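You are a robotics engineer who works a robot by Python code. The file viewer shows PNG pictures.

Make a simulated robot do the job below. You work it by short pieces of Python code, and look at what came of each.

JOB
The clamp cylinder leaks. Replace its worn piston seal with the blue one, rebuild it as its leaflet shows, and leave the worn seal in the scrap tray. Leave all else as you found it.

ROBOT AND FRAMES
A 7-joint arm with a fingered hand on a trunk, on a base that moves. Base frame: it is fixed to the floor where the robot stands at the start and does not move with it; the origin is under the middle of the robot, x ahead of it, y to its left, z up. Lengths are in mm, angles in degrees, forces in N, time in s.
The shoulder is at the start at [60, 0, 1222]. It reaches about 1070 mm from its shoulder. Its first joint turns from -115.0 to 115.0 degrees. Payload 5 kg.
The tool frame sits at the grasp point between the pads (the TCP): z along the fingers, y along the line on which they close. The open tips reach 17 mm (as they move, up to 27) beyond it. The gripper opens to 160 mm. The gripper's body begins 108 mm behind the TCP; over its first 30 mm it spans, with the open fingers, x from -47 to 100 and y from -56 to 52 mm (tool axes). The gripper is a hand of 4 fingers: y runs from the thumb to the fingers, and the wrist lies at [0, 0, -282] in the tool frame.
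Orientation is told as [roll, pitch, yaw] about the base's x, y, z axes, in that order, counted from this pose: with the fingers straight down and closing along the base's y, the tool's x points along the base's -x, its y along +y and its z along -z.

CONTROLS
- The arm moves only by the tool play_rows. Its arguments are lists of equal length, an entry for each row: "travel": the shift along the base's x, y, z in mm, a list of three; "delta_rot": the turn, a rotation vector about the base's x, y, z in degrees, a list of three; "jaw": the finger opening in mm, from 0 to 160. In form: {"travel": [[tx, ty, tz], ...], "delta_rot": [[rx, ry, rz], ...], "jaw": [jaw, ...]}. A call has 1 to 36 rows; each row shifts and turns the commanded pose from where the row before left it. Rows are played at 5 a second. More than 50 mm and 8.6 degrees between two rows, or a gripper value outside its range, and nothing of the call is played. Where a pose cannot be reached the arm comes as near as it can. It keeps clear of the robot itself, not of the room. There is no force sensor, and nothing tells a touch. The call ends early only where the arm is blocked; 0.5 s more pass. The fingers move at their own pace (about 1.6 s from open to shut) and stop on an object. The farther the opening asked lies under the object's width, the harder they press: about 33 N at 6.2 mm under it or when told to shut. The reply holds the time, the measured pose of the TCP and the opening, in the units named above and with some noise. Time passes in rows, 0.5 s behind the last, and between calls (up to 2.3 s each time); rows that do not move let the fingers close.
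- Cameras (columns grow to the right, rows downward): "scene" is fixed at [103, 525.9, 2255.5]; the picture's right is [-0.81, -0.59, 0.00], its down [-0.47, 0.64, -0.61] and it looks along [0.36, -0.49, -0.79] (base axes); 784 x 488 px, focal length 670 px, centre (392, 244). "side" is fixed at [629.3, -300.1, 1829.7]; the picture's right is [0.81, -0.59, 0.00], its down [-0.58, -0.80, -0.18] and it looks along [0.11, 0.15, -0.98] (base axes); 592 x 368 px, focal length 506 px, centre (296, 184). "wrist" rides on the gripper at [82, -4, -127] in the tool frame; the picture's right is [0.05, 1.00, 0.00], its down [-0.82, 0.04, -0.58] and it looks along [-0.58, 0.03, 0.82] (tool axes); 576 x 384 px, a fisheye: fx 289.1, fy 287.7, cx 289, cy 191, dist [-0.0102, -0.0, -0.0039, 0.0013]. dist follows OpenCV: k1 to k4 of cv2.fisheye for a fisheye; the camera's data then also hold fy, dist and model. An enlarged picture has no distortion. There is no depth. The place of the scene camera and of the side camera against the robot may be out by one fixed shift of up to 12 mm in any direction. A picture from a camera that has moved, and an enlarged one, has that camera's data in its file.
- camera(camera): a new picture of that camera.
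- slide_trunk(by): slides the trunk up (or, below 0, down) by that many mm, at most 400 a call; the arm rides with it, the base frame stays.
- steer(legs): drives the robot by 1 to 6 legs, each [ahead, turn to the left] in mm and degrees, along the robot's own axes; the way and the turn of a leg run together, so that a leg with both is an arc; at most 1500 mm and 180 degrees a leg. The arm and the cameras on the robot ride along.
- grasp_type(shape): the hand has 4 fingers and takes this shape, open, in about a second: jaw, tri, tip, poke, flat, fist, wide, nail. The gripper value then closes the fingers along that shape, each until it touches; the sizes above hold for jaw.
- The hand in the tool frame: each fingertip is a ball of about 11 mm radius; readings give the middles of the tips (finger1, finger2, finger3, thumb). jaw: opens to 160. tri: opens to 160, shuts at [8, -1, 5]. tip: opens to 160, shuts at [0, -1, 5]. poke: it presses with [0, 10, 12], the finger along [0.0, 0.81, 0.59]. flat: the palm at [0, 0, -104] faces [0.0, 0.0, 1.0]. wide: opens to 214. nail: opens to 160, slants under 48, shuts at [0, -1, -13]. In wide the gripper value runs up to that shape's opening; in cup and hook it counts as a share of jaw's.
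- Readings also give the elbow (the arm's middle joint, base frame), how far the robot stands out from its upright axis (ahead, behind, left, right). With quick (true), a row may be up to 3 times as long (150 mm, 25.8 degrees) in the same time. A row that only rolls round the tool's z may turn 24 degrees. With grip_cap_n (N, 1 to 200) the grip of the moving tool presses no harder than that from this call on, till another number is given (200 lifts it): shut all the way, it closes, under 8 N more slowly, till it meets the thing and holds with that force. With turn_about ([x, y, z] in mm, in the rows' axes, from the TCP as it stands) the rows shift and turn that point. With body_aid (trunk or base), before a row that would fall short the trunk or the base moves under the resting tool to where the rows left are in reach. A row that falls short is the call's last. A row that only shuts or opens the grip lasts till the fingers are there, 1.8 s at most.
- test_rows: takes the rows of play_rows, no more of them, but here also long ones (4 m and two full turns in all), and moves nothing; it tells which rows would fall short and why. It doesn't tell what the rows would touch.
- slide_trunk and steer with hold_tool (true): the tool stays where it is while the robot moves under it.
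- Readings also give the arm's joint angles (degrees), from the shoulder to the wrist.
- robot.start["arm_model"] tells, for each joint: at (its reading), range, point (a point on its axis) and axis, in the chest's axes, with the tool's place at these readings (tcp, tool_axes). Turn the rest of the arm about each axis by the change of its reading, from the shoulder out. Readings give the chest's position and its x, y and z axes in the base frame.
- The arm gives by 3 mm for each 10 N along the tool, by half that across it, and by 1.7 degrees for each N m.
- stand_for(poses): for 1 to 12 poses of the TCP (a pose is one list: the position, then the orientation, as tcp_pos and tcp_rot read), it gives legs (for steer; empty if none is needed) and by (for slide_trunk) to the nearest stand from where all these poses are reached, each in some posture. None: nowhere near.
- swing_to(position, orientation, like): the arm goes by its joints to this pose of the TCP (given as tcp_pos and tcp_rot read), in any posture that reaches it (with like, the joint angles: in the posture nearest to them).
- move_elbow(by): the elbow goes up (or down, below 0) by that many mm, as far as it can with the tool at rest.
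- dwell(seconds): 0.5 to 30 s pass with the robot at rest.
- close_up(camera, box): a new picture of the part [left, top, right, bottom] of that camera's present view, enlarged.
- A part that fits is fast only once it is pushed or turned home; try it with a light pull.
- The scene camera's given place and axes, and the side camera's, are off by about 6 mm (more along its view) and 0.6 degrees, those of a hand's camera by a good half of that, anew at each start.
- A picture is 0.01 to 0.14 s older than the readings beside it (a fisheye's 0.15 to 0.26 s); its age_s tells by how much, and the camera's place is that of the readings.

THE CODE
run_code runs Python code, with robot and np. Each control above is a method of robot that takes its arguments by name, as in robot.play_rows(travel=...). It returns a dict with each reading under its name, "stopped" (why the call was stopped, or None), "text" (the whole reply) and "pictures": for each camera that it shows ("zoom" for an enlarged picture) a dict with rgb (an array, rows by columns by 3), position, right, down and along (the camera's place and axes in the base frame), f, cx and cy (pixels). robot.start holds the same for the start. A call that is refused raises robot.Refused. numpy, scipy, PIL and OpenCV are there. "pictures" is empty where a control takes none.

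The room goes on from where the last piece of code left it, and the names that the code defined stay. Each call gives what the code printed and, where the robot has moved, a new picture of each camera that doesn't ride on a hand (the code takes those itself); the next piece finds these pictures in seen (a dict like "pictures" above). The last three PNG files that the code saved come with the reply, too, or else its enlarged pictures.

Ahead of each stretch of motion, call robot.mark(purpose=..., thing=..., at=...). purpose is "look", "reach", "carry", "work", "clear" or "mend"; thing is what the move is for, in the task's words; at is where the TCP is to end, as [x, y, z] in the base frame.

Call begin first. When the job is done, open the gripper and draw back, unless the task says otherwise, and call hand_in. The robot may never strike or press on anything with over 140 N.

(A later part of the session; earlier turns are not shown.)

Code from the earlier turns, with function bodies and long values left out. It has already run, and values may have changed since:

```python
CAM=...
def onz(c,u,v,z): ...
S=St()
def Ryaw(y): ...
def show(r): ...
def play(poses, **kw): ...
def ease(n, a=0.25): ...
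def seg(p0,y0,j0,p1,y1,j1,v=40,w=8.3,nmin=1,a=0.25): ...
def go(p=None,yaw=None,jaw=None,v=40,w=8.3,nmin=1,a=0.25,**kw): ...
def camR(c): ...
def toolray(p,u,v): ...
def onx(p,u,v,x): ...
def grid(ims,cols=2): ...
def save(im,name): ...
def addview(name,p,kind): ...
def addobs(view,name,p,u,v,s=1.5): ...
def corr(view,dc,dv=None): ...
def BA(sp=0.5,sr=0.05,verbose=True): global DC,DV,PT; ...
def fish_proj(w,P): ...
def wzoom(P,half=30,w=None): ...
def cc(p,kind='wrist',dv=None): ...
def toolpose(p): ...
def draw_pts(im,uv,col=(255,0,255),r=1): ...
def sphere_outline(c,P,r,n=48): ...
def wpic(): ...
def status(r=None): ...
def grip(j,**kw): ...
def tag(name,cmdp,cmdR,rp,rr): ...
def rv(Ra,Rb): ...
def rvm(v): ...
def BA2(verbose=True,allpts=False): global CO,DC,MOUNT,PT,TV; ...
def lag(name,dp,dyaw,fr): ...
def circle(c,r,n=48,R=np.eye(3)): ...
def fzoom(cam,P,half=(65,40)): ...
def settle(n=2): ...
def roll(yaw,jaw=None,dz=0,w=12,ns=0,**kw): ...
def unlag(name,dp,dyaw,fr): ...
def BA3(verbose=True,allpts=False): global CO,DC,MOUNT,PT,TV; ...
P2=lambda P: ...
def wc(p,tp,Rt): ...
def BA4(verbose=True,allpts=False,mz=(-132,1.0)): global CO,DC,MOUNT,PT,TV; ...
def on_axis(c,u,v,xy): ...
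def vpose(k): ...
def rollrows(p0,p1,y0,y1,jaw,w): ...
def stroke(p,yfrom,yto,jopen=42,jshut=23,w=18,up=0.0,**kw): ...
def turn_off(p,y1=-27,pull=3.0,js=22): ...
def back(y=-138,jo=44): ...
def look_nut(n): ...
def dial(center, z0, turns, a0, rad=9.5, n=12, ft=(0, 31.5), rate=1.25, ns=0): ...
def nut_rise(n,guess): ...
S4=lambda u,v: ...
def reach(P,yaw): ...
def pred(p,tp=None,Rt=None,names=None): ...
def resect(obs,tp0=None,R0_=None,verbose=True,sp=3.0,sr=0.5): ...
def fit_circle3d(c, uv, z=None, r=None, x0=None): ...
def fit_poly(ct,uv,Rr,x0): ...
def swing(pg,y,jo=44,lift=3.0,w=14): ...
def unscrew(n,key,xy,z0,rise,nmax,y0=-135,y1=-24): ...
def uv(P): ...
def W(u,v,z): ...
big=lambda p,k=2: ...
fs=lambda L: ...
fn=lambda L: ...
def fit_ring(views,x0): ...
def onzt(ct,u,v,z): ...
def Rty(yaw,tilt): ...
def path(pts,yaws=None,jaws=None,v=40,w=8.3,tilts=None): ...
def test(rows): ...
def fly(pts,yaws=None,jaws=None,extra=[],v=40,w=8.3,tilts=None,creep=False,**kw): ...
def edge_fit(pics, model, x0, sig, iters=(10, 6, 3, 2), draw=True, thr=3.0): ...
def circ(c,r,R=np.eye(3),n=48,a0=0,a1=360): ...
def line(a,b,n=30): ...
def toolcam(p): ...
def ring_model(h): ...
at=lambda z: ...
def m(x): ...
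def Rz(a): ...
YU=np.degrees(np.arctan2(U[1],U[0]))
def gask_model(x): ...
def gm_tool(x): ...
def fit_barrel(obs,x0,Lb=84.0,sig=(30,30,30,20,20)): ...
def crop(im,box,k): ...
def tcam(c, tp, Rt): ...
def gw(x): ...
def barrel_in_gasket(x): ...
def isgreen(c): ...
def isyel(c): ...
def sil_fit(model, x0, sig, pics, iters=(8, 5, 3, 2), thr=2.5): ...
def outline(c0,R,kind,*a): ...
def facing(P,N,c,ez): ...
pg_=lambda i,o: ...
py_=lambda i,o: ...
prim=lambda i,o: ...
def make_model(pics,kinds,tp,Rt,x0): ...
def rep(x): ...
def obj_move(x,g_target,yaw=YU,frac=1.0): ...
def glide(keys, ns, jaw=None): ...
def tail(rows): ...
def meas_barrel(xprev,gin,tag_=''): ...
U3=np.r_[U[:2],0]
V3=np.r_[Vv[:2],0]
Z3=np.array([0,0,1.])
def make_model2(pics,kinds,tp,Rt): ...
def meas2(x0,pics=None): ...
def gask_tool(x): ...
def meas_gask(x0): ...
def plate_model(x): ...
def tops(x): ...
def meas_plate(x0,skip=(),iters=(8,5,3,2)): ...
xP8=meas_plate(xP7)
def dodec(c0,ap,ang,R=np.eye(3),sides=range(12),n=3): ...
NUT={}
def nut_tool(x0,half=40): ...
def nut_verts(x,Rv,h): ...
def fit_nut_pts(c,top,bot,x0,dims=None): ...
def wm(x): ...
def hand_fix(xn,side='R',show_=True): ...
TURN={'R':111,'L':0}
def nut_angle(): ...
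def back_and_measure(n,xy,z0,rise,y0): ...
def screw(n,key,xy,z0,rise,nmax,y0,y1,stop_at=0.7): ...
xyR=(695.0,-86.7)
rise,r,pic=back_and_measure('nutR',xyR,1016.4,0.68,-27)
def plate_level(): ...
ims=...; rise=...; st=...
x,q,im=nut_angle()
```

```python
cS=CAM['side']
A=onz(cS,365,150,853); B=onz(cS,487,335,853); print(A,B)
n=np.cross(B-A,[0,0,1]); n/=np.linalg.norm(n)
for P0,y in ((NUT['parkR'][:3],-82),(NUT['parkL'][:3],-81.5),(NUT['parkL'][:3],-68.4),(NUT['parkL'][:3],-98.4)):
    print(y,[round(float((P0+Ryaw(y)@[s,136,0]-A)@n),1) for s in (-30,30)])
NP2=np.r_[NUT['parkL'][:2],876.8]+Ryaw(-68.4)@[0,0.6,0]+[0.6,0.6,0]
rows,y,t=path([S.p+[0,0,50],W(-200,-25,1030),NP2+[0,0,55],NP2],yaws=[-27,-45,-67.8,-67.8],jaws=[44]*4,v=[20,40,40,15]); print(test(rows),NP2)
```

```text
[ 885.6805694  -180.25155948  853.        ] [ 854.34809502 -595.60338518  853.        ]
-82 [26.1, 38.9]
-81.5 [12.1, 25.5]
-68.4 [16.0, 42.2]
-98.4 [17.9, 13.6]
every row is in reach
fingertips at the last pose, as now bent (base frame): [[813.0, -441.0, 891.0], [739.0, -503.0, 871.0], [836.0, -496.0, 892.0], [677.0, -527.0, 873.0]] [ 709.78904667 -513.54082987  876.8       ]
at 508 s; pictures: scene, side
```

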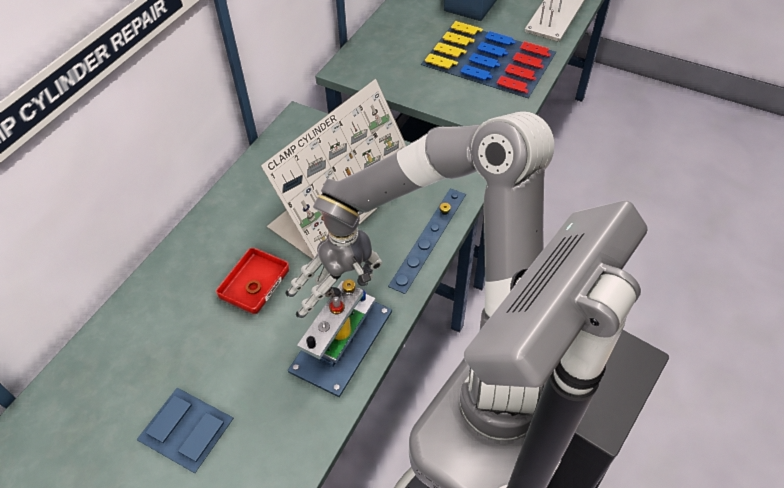

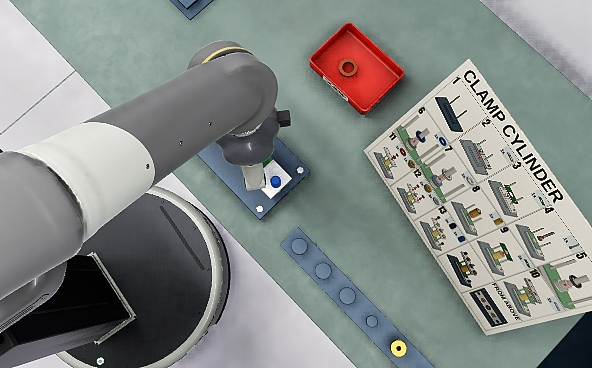

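```python
robot.mark(purpose='reach',thing='left nut',at=NP2.tolist())
r=fly([S.p+[0,0,50],W(-200,-25,1030),NP2+[0,0,55],NP2],yaws=[-27,-45,-67.8,-67.8],jaws=[44]*4,v=[20,40,40,15],creep=True)
x,q,im=nut_angle(); print(x.round(2),q); save(grid([im,fzoom('scene',PT['parkL'],(40,25))],2),'a1.png')
xP9=meas_plate(np.r_[W(0.7,0,998.7),0.2,0.1,YU,xP8[6:]],skip=tuple(range(10))+(20,21))
```

```text
t 512.1 pos [708.4, -515.7, 876.4] rot [-0.1, 0.1, -67.9] gap 44.7 stopped None
  cmd [ 709.8 -513.5  876.8] -67.8 tips [[30.2, 124.2, -15.2], [0.3, 33.5, 5.8], [-29.6, 125.8, -14.8], [-0.2, -34.8, 3.5]] q [67.5, 65.3, 33.2, 69.4, -54.9, 65.3, -68.8] chest [199.9, 0.5, 1222.9]
[-0.67  0.7  -0.54  1.51] 0.92
plate [  0.7    0.1  998.52] tilt [-0.26  0.06] yaw -0.31 wL [  55.13    0.56 1001.48] wR [ -54.51   -0.3  1001.96] wiper [   0.53   -0.48 1011.82] hand [0. 0. 0. 0. 0. 0.] 0.98
at 512 s; pictures: scene, side, a1.png, a2.png
```

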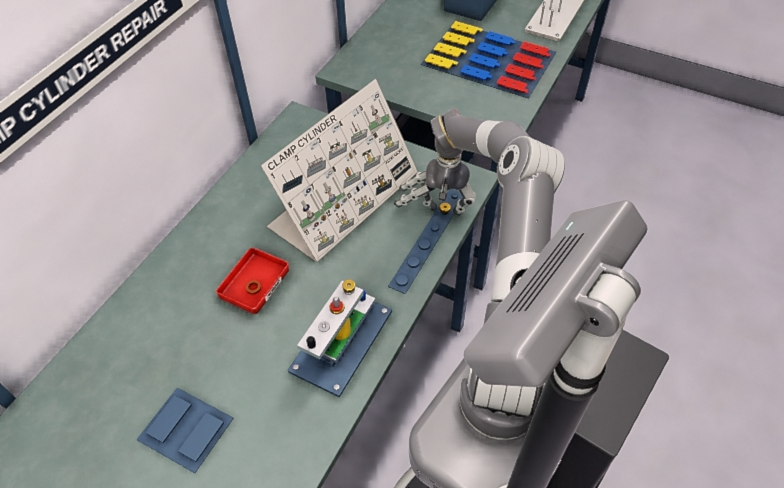

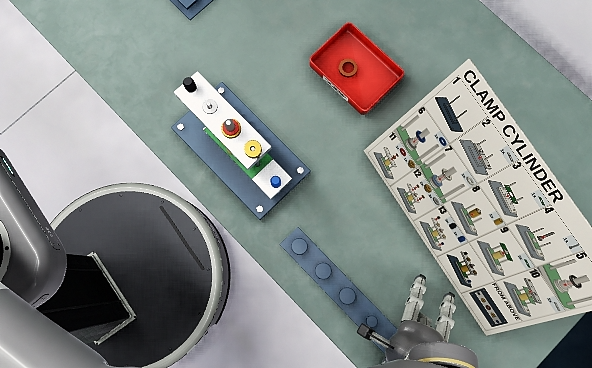

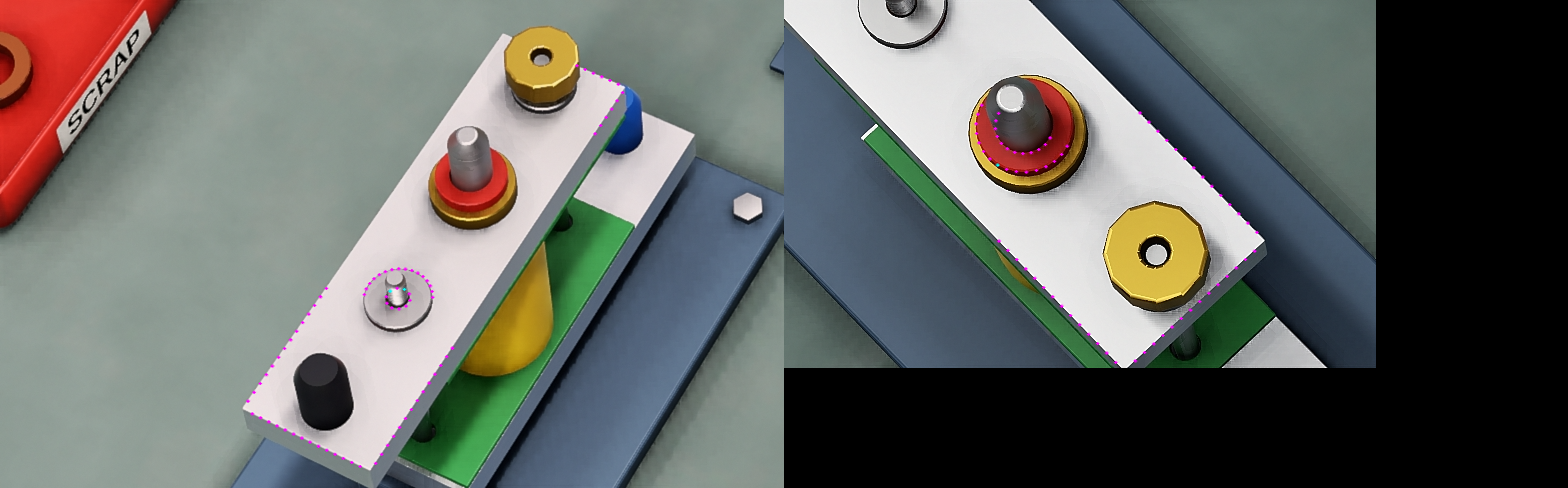

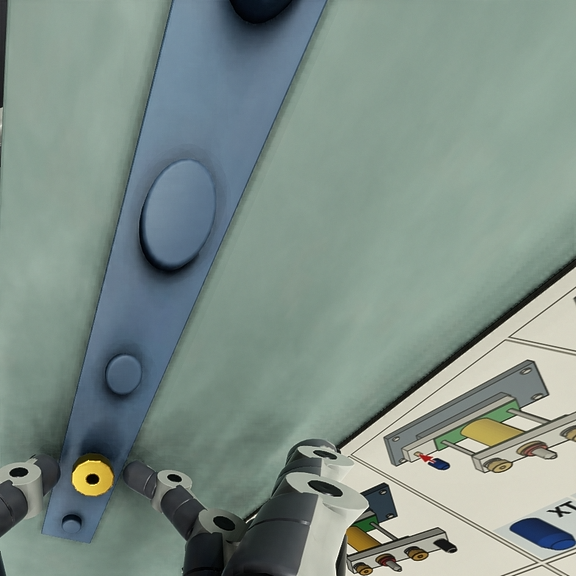

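```python
xP8=xP9
pg=S.p+[0,0,-0.4]
r=play([(pg,S.R,34),(pg,S.R,15),(pg,S.R,15)]); show(r)
NL2=np.array([677.8,22.3,0])
robot.mark(purpose='carry',thing='left nut',at=(NL2+[0,0,1022]).tolist())
if 22<r['finger_gap']<28:
    r=fly([pg+[0,0,35],W(-190,-15,1065),W(-30,0,1075),NL2+[0,0,1072],NL2+[0,0,1034]],yaws=[-67.8,-40,-24,-24,-24],v=[14,40,38,28,12],creep=True)
w=wpic(); p=wzoom(S.p+[0,0,-3],40,w); c=toolcam(p); best=None
for a0 in (-8,0,8):
    def nm(x):
        R=rvm([x[4],x[5],0]); return [dodec(x[:3],14.45,x[3],R,sides=(4,5,6,7,8)),circ(x[:3]+[0,0,-0.4],4.6,R,16),dodec(x[:3]+R@[0,0,10.9],14.45,x[3],R,sides=(11,0,1)),dodec(x[:3],14.45,x[3],R,sides=(11,0,1))]
    x,ims,q=edge_fit([(p,c)],nm,np.array([0,0,-2.2,a0,0,0.]),[2,2,1.5,15,1.5,1.5],iters=(14,8,5,3,2)); print(x.round(2),q)
    if best is None or q>best[1]: best=(x,q,ims[0])
xn=best[0]; save(grid([p,best[2]],2),'a2.png')
cn,Rn=hand_fix(xn,'L')
```

```text
t 513.6 pos [708.4, -515.9, 876.1] rot [-0.1, 0.1, -67.9] gap 28.6 stopped None
  cmd [ 709.8 -513.5  876.4] -67.8 tips [[29.9, 105.8, -1.3], [0.0, 22.6, 4.0], [-30.5, 105.4, -0.9], [0.3, -22.5, 3.0]] q [67.5, 65.4, 33.2, 69.3, -54.9, 65.3, -68.8] chest [199.8, 0.6, 1222.9]
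[ -0.73   0.29  -2.35 -13.38   1.04   0.87] 0.92
[-0.73  0.22 -2.39  7.59  0.52  0.83] 0.88
[-0.74  0.13 -2.35  7.22 -0.11  0.69] 0.88
code95:26: RuntimeWarning: Mean of empty slice.
  return x,ims,(np.abs(s.fun[:-len(x)])<1.5).mean().round(2)
numpy/_core/_methods.py:144: RuntimeWarning: invalid value encountered in scalar divide
  ret = ret.dtype.type(ret / rcount)
nan true-cmd [-1.28 -1.88  0.86] nut top [-480.96  -49.79  880.2 ] nut bottom [-480.76  -50.15  862.61] rod [  55.2    0.1 1016.2]
at 514 s; pictures: scene, side, a2.png, a1.png
```

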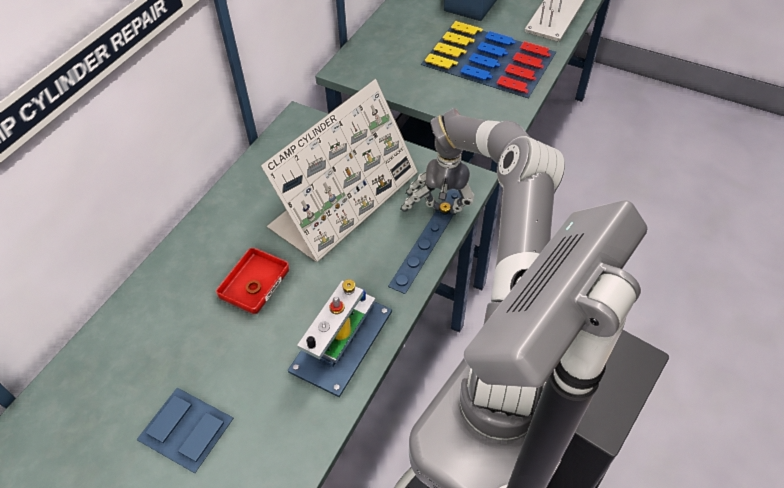

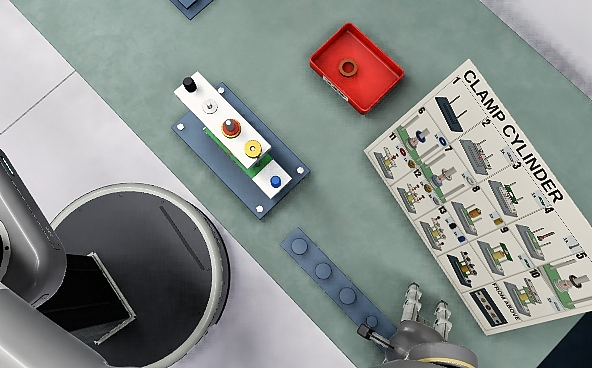

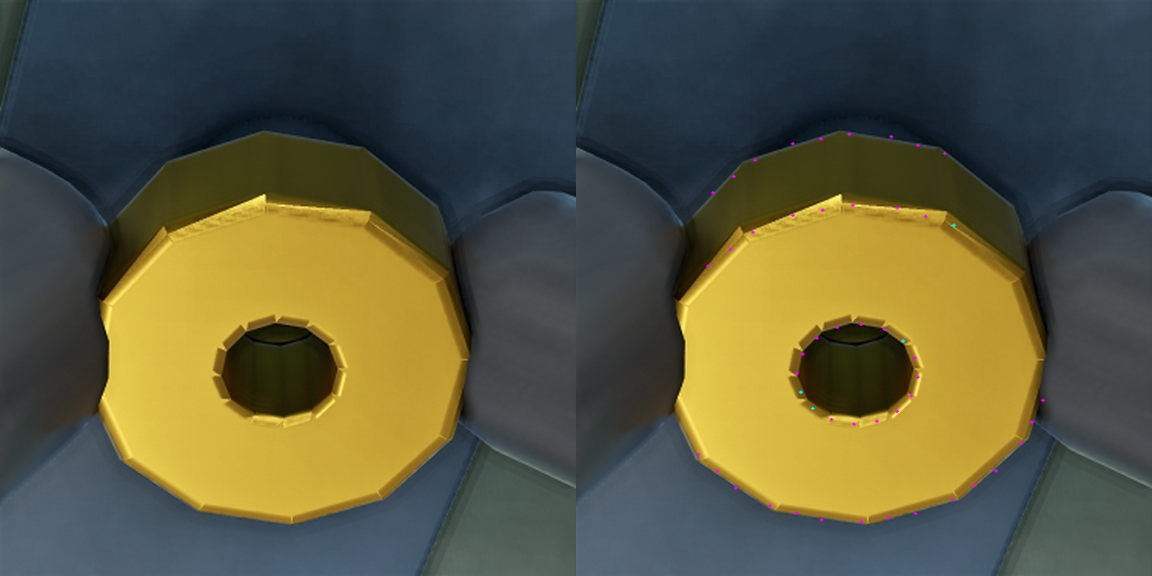

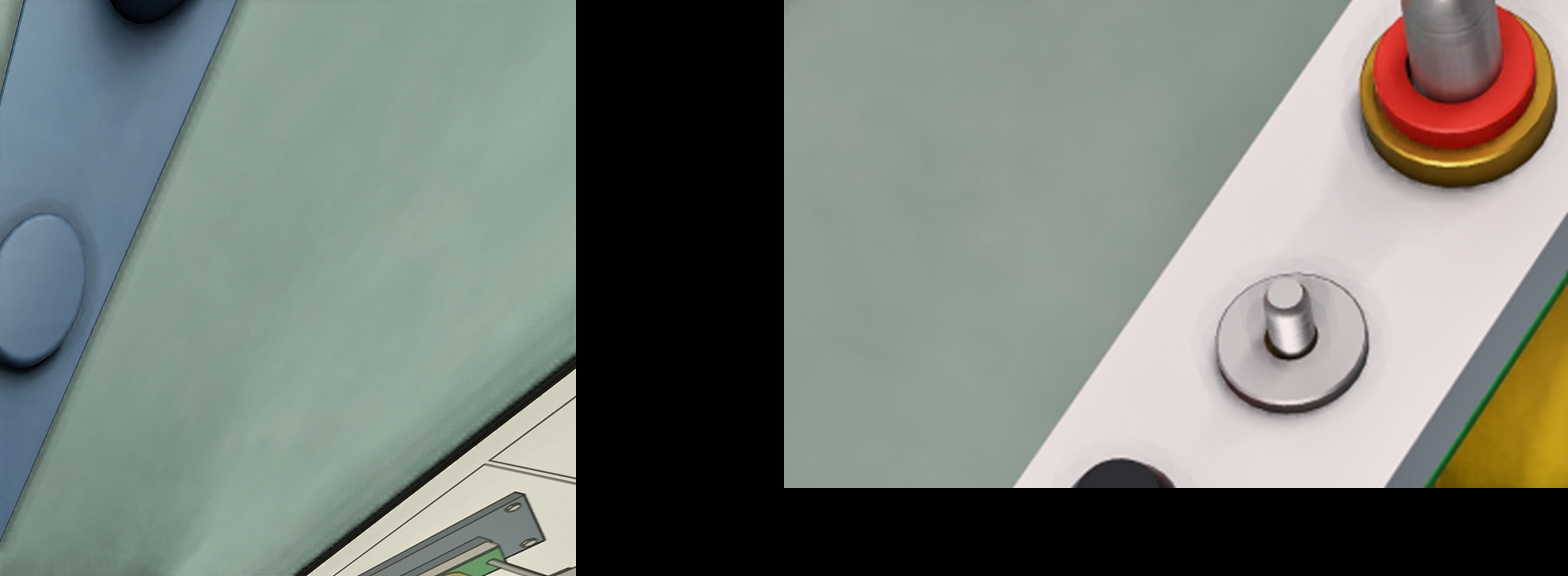

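```python
r=fly([pg+[0,0,35],W(-190,-15,1065),W(-30,0,1075),NL2+[0,0,1072],NL2+[0,0,1034.5]],yaws=[-67.8,-40,-24,-24,-24],v=[14,40,38,28,12],creep=True)
w=wpic(); p=wzoom(S.p+[0,0,-3],40,w); c=toolcam(p); best=None
for a0 in (-8,0,8):
    x,ims,q=edge_fit([(p,c)],nm,np.array([0,0,-2.2,a0,0,0.]),[2,2,1.5,15,1.5,1.5],iters=(14,8,5,3,2)); print(x.round(2),q)
    if best is None or q>best[1]: best=(x,q,ims[0])
xn=best[0]; save(grid([p,best[2]],2),'a2.png')
cn,Rn=hand_fix(xn,'L')
```

```text
t 519.0 pos [677.7, 19.5, 1034.3] rot [-0.1, 0.2, -24.6] gap 28.7 stopped None
  cmd [ 677.8   22.3 1034.5] -24 tips [[30.1, 94.2, 4.8], [0.0, 22.6, 4.0], [-30.2, 95.2, 5.3], [0.3, -22.5, 3.0]] q [50.5, 25.9, 60.9, 125.0, -46.1, 54.5, -48.7] chest [200.0, 0.7, 1222.6]
[-1.09  0.77 -2.06 -7.84  1.48  0.96] 0.73
[-1.11  0.68 -1.95  9.21  0.87  0.88] 0.85
[-1.17  0.87 -1.93  9.66  1.99  1.04] 0.85
1.0 true-cmd [-0.17 -0.7   1.72] nut top [  55.24    1.69 1038.76] nut bottom [  54.69    1.16 1021.18] rod [  55.2    0.1 1016.2]
at 519 s; pictures: scene, side, a2.png, a1.png
```

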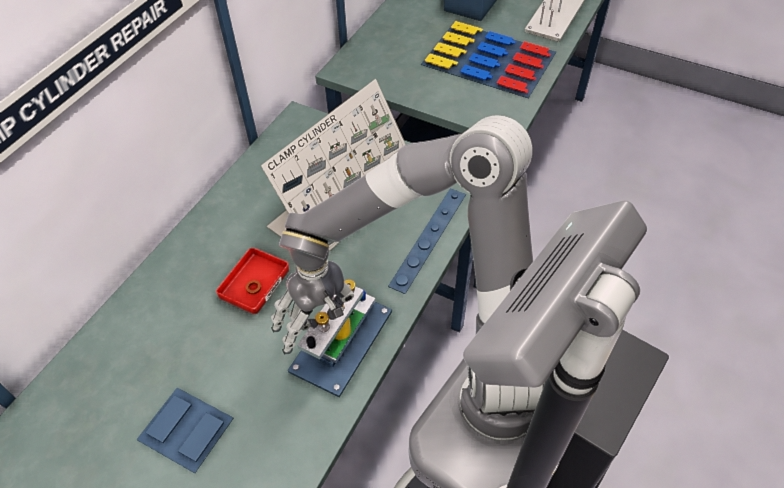

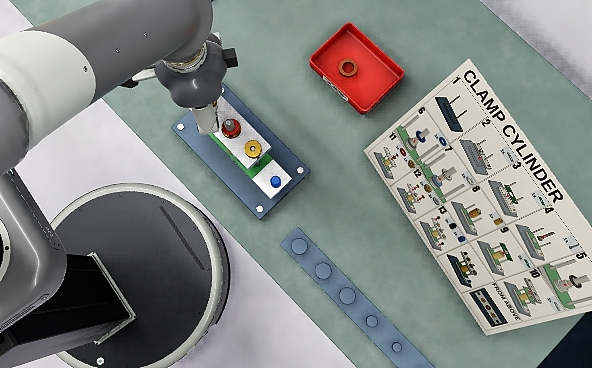

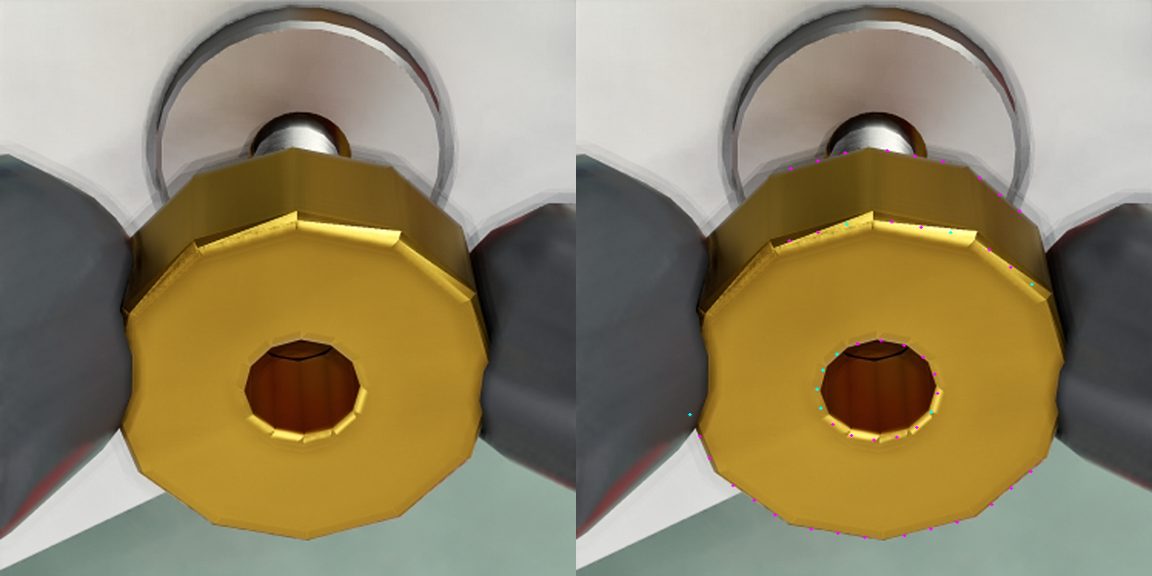

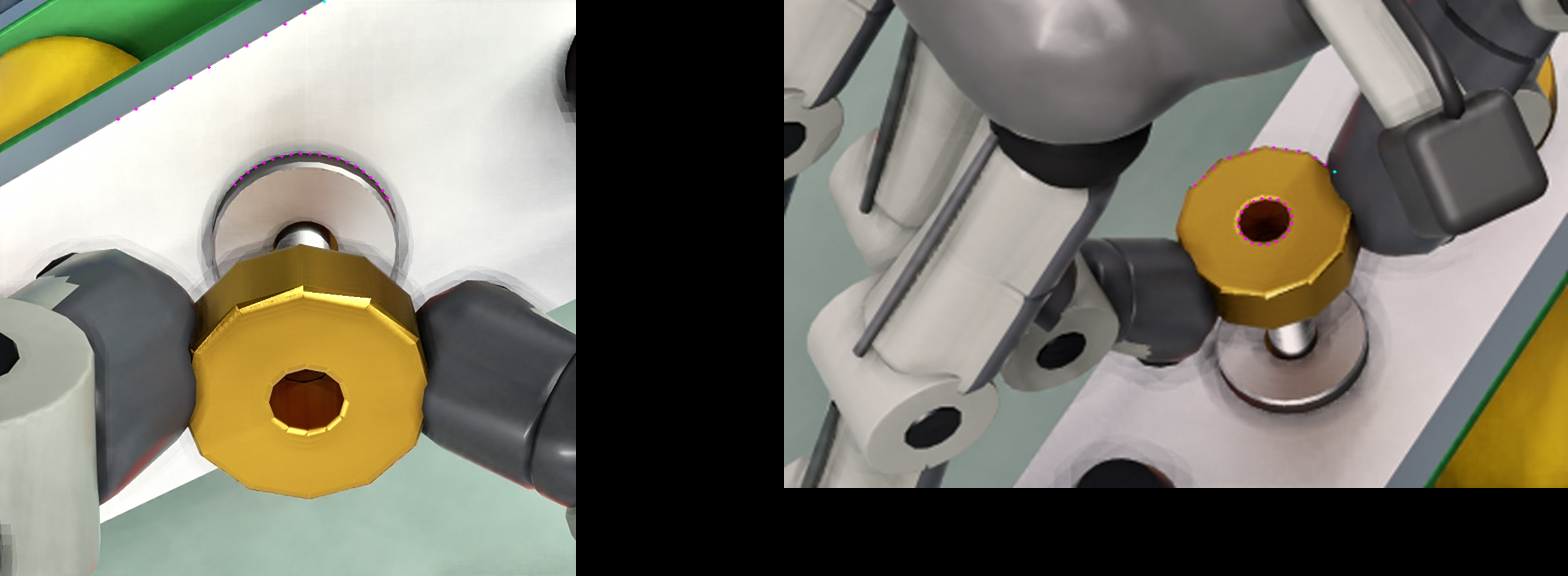

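```python
pA=S.p+0.2*U3-0.65*V3-3.5*Z3; pB=pA.copy(); pB[2]=1021.3
r=play(tail(glide([(pA,S.R),(pB,S.R)],[1,3.5]))); show(r)
cn,Rn=hand_fix(xn,'L')
d,pp=nut_rise('nutL',5); print('rise',d)
```

```text
t 520.9 pos [676.7, 21.4, 1020.9] rot [0.0, 0.2, -24.8] gap 27.0 stopped None
  cmd [ 677.1   22.4 1021.3] -24 tips [[30.1, 94.2, 4.8], [-0.1, 19.2, 4.3], [-30.2, 95.2, 5.3], [0.3, -22.5, 3.0]] q [49.2, 26.9, 59.4, 126.0, -47.2, 52.3, -46.6] chest [199.8, 0.8, 1222.5]
0.93 true-cmd [-1.55 -0.68  2.14] nut top [  55.6    -0.27 1025.96] nut bottom [  55.58   -1.13 1008.38] rod [  55.2    0.1 1016.2]
rise [0.24336478 0.27560012 5.21746854]
at 521 s; pictures: scene, side, a1.png
```

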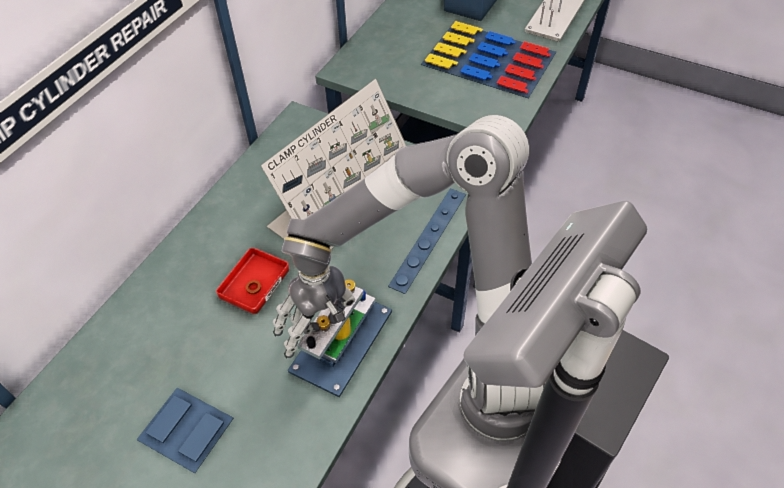

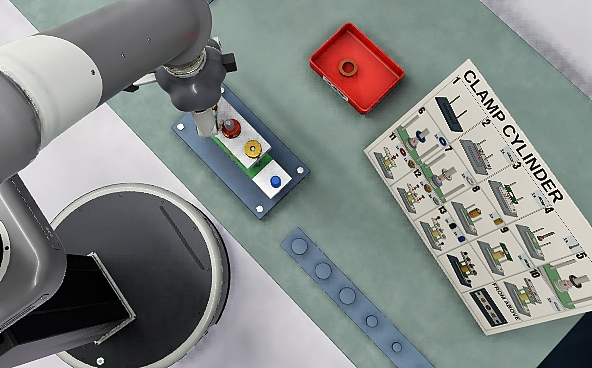

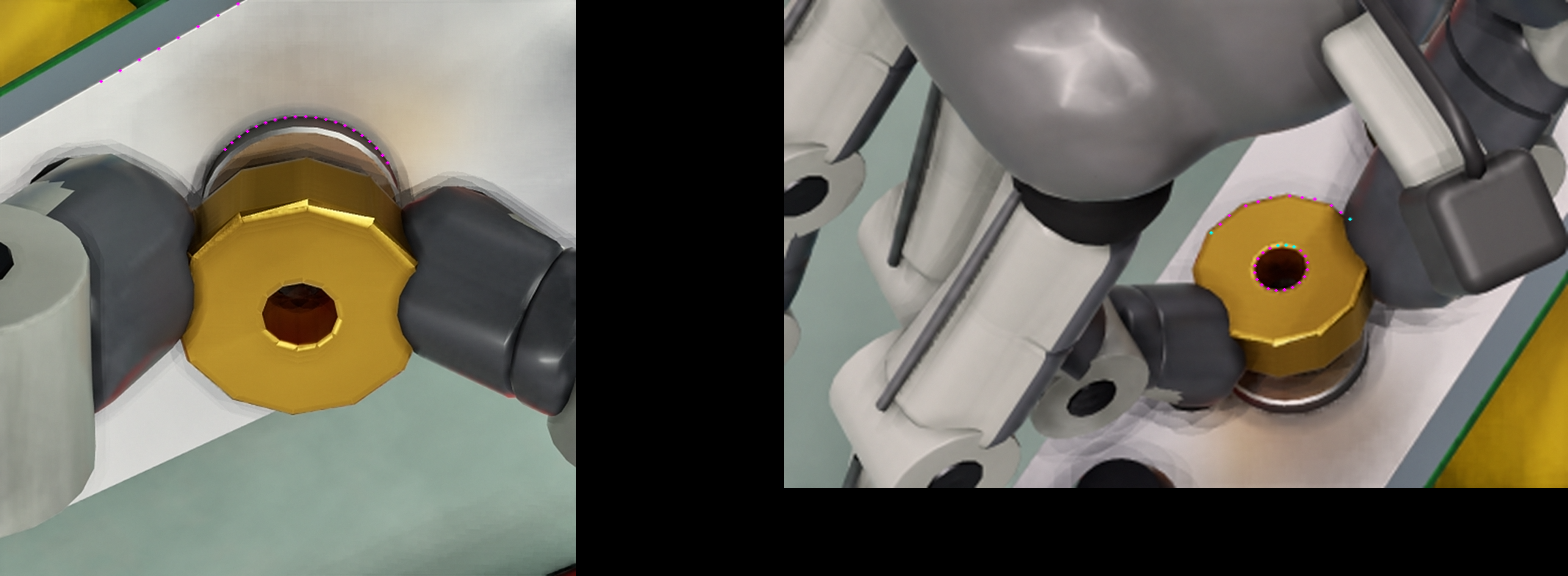

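```python
xyL=(678.0,21.8)
robot.mark(purpose='work',thing='left nut',at=[xyL[0],xyL[1],1016.4])
S.yaw=-24.0
p0=S.p+[0,0,-0.8]; p1=np.array([677.9,21.5,1020.0])
r=play([(p0,S.R,15)]+rollrows(p0,p1,-24,-135,15,8.4)); S.yaw=-135; show(r); TURN['L']=111
riseL,r,pic=back_and_measure('nutL',xyL,1016.3,4.6,-24); print(riseL)
if riseL is not None and 4.2<riseL<5.1:
    riseL,st=screw('nutL','L',xyL,1016.3,riseL,2,-24,-135); print(st)
x,q,im=nut_angle(); print(x.round(2),q); save(grid([im,nut_rise('nutL',riseL)[1]],2),'a1.png')
```

```text
t 524.8 pos [678.6, 22.5, 1020.8] rot [0.4, -0.1, -135.3] gap 26.6 stopped None
  cmd [ 677.9   21.5 1020. ] -135 tips [[30.1, 94.2, 4.8], [-0.1, 19.2, 4.3], [-30.2, 95.2, 5.3], [0.3, -22.5, 3.0]] q [30.0, 18.8, 36.5, 125.8, -29.9, 46.7, 52.1] chest [200.4, 0.2, 1223.0]
4.7937873244260345
222 rise 4.44 err [-0.6 -1.1 -0.5] yaw err -0.9 gap 25.0 t 535.1
333 rise 4.05 err [-0.6 -0.3  0.3] yaw err -0.3 gap 25.9 t 542.6
more
[ 0.26  0.92  0.48 12.17] 0.85
at 543 s; pictures: scene, side, a1.png
```

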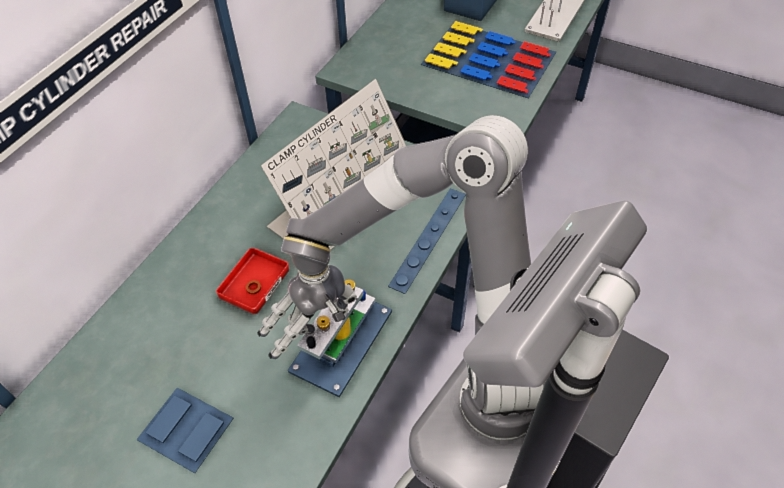

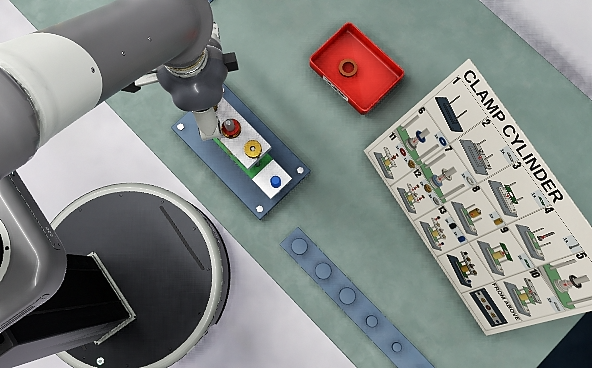

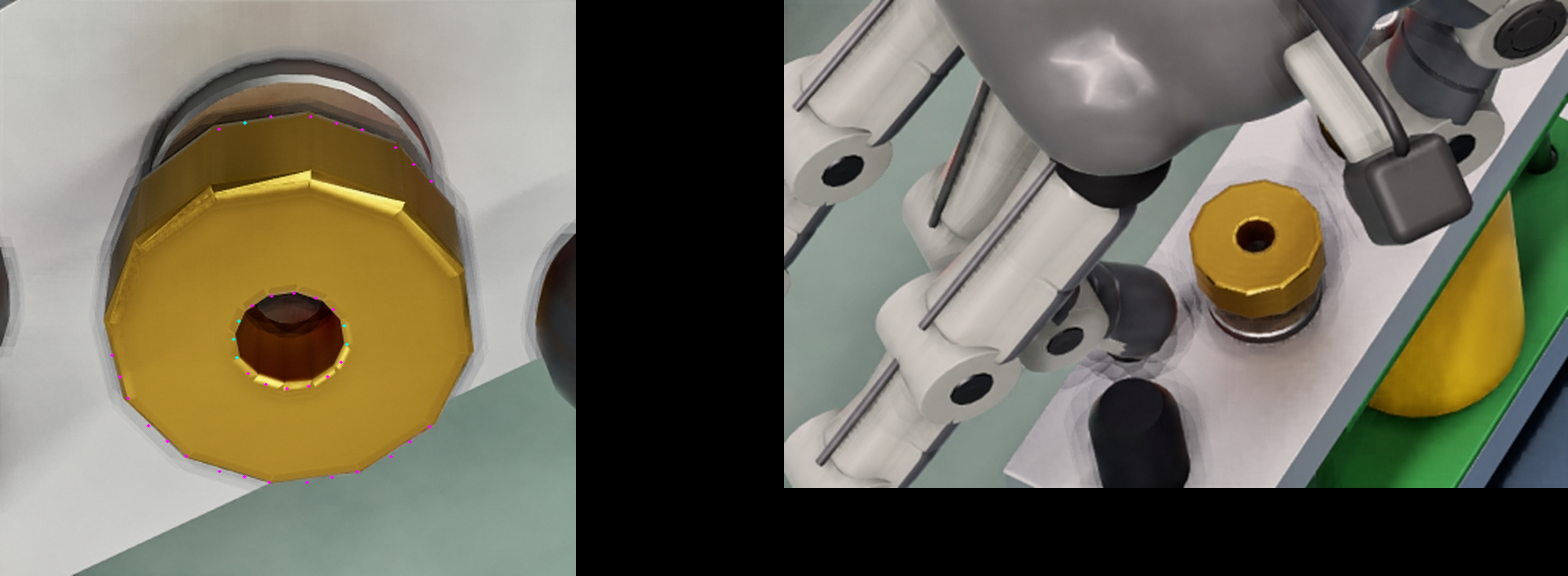

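```python
riseL,st=screw('nutL','L',xyL,1015.6,riseL,9,-24,-135,stop_at=0.75); print(st)
x,q,im=nut_angle(); print(x.round(2),q); save(grid([im,nut_rise('nutL',riseL)[1]],2),'a1.png')
```

```text
444 rise 3.63 err [-1.  -0.7  0.3] yaw err -0.8 gap 23.6 t 549.5
555 rise 3.31 err [ 0.5 -2.4 -1.2] yaw err -0.5 gap 25.0 t 557.1
666 rise 2.87 err [-1.3 -1.2 -0.1] yaw err -0.4 gap 25.4 t 565.1
777 rise 2.45 err [-1.3 -1.6 -1.7] yaw err -0.3 gap 26.3 t 572.0
888 rise 2.14 err [-2.  -0.7 -1.8] yaw err -0.6 gap 26.1 t 579.1
999 rise 1.68 err [ 0.1 -0.6 -0.7] yaw err -0.6 gap 25.0 t 585.8
1110 rise 1.3 err [-1.6 -1.4  0.9] yaw err -0.4 gap 25.1 t 592.7
1221 rise 0.9 err [ 0.  -0.5 -0.3] yaw err -0.3 gap 26.2 t 600.7
1332 rise 0.53 err [-1.6 -1.  -0.9] yaw err -0.2 gap 25.6 t 608.0
near
[-0.53  0.64 -0.53  2.63] 0.92
at 608 s; pictures: scene, side, a1.png
```

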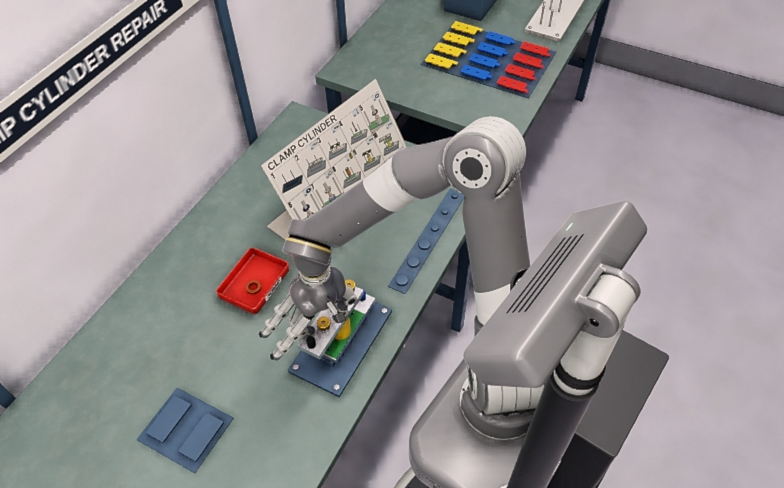

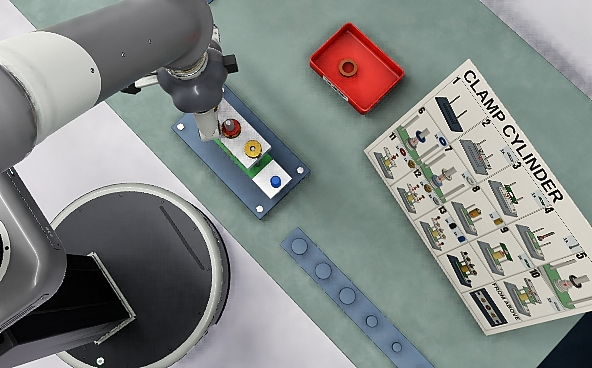

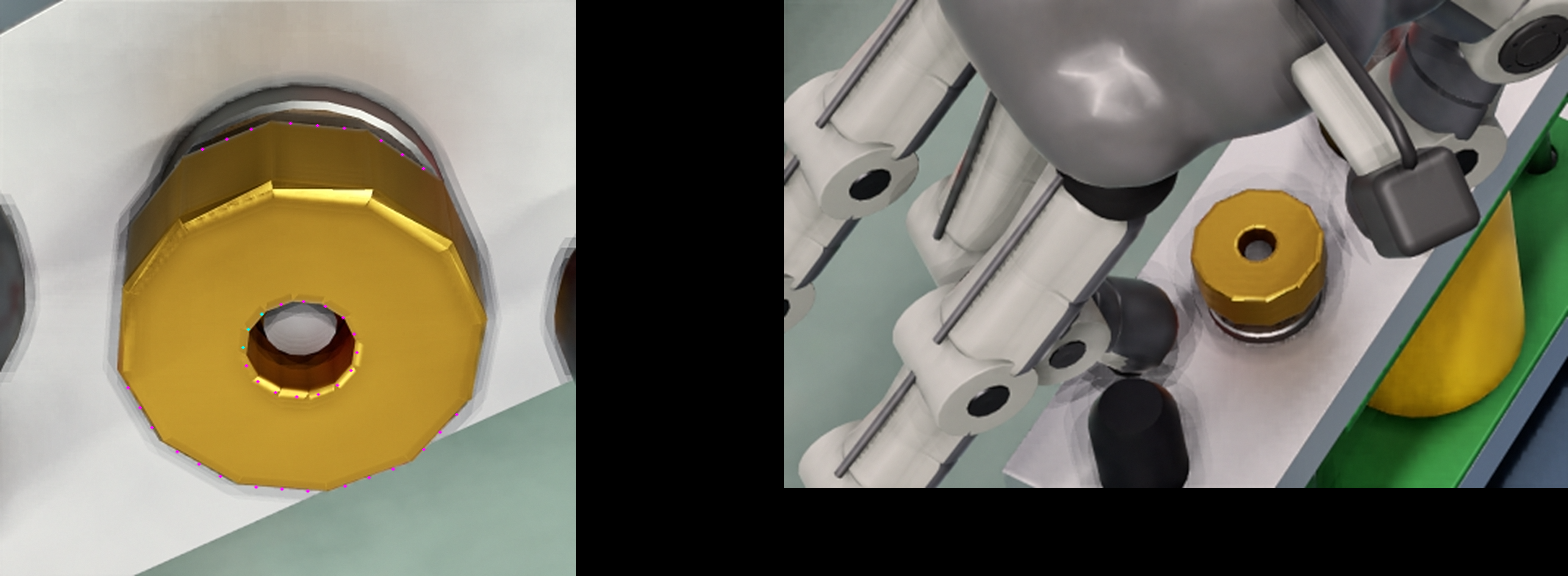

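```python
p=S.p.copy()
r=play([(p,S.R,15),(p,S.R,15)]); x,q,im0=nut_angle(); print('closed',x.round(2),q,r['finger_gap'])
r=play(rollrows(p,p,-24,-135,15,9)); S.yaw=-135; TURN['L']+=111; show(r)
x,q,im1=nut_angle(); print('end',x.round(2),q)
save(grid([im0,im1],2),'a1.png')
```

```text
closed [  2.03   0.56  -5.48 -12.16] 0.84 26.2
t 613.0 pos [677.6, 21.7, 1015.6] rot [-0.3, 0.0, -135.3] gap 26.1 stopped None
  cmd [ 678.    21.8 1016.1] -135 tips [[30.0, 101.7, 2.0], [-0.1, 21.5, 5.1], [-30.1, 109.7, -3.3], [0.2, -23.3, 2.9]] q [26.5, 18.8, 32.2, 125.8, -27.5, 45.9, 50.0] chest [199.3, 0.4, 1223.0]
end [ -0.09   0.46  -1.86 -20.23] 0.95
at 613 s; pictures: scene, side, a1.png
```

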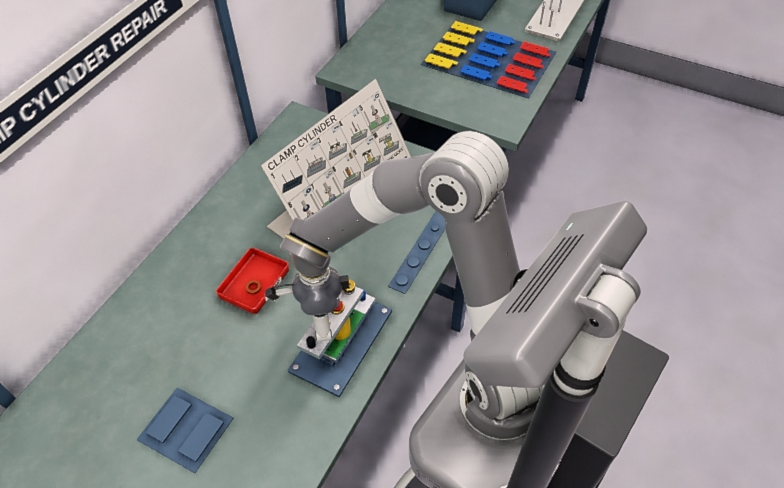

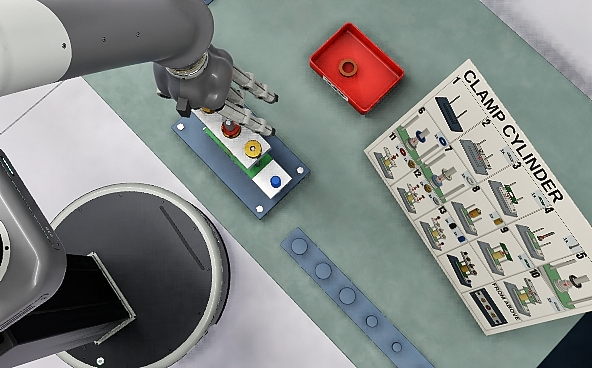

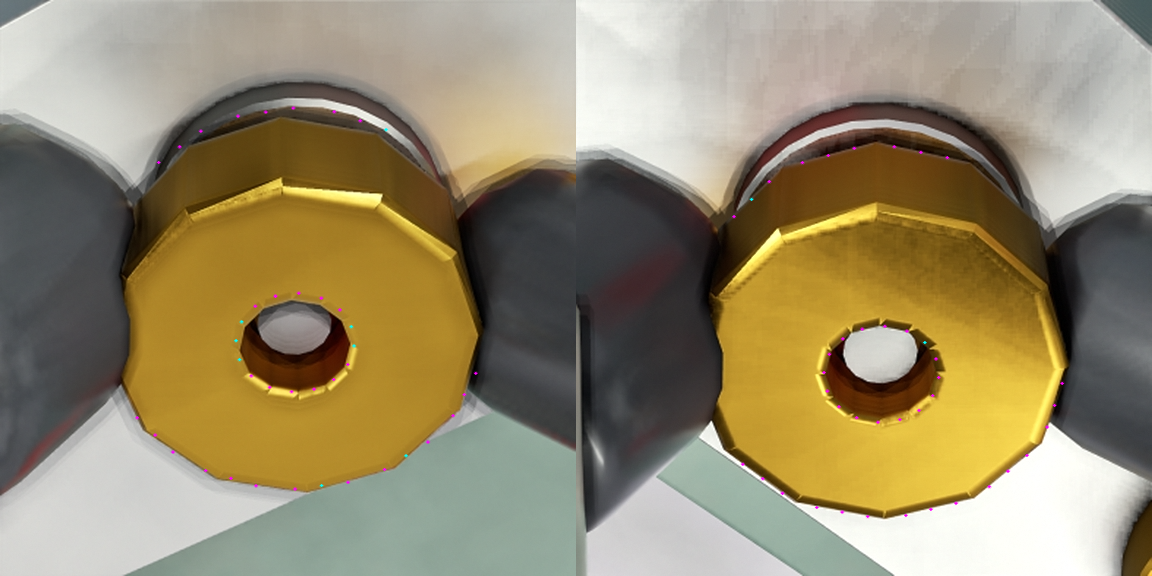

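```python
riseL,r,pic=back_and_measure('nutL',xyL,1015.6,0.2,-24); print(riseL)
def phase(half=42):
    # corner phase of the nut about the tool's z, from the silhouette of its far side and its lower front edge
    w=wpic(); p=wzoom(S.p+[0,0,-3],half,w); c=toolcam(p); res=[]
    for a0 in np.arange(-15,15,5.):
        def nm(x): return [dodec(x[:3],14.45,x[3],sides=(4,5,6,7,8),n=5),dodec(x[:3]+[0,0,10.9],14.45,x[3],sides=(11,0,1),n=5),dodec(x[:3],14.45,x[3],sides=(11,0,1),n=5)]
        x,ims,q=edge_fit([(p,c)],nm,np.array([0,0.4,-2.0,a0]),[1.5,1.5,0.7,15],iters=(14,8,5,3,2)); res.append((q,x,ims[0]))
    res.sort(key=lambda t:-t[0]); q,x,im=res[0]
    return (x[3]+15)%30-15,x,q,im
ph,x,q,imA=phase(); print('open',round(ph,1),x.round(2),q)
p=S.p.copy()
r=play([(p,S.R,15)]+rollrows(p,p,-24,-44,15,7)); S.yaw=-44; show(r)
ph,x,q,imB=phase(); print('after 20',round(ph,1),x.round(2),q)
save(grid([imA,imB],2),'a1.png')
```

```text
0.09057407581951793
open -0.3 [-0.07 -0.05 -1.1  -0.34] 0.96
t 618.5 pos [678.4, 21.2, 1015.9] rot [-0.2, -0.2, -44.0] gap 25.5 stopped None
  cmd [ 678.    21.8 1015.8] -44 tips [[30.0, 95.8, 4.3], [0.0, 20.2, 3.9], [-29.7, 96.3, 4.3], [-0.1, -23.4, 3.3]] q [42.7, 24.0, 51.5, 126.0, -41.6, 49.2, -30.4] chest [199.5, 0.2, 1222.6]
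after 20 -4.9 [-0.15  0.16 -2.   -4.87] 0.96
at 619 s; pictures: scene, side, a1.png
```

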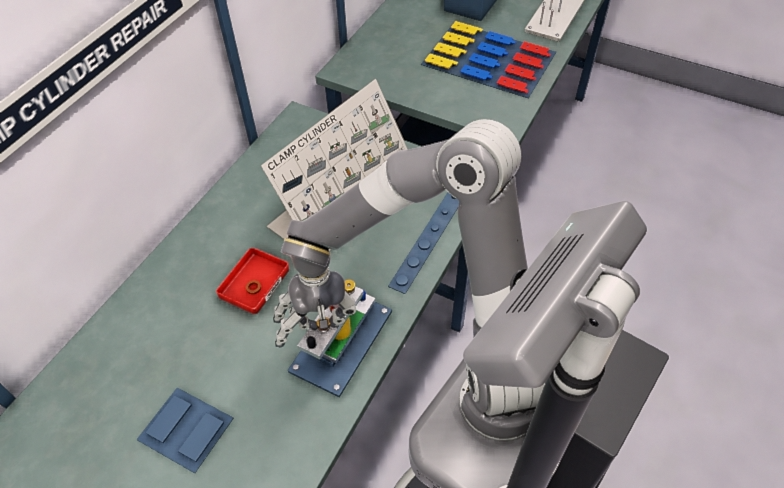

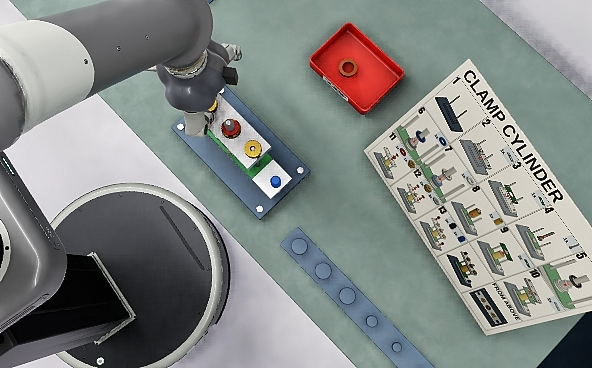

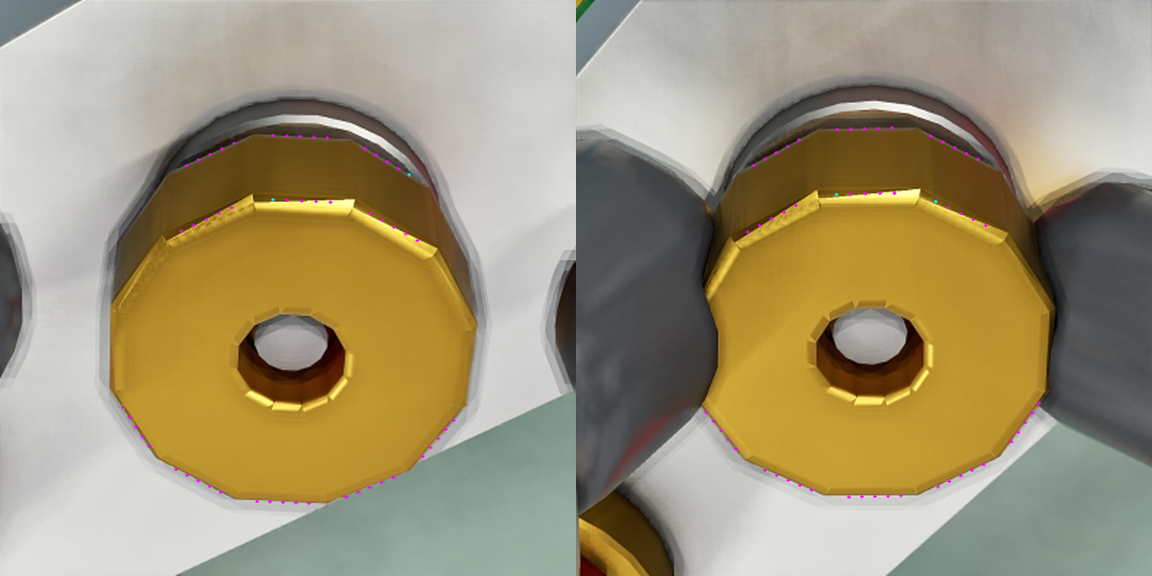

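```python
r=play(rollrows(p,p,-44,-64,15,7)); S.yaw=-64; show(r)
ph,x,q,imC=phase(); print('after 40',round(ph,1),x.round(2),q)
save(grid([imB,imC],2),'a1.png')
```

```text
t 619.7 pos [678.8, 21.4, 1016.1] rot [0.1, -0.1, -64.1] gap 23.9 stopped None
  cmd [ 678.    21.8 1015.8] -64 tips [[29.7, 95.7, 4.2], [-0.6, 18.6, 4.8], [-30.0, 94.4, 3.2], [0.8, -20.9, 2.5]] q [39.3, 22.3, 47.1, 126.1, -37.6, 47.7, -13.1] chest [199.7, 0.4, 1222.6]
after 40 -7.0 [-0.02 -0.51 -1.82 -7.04] 0.96
at 620 s; pictures: scene, side, a1.png
```

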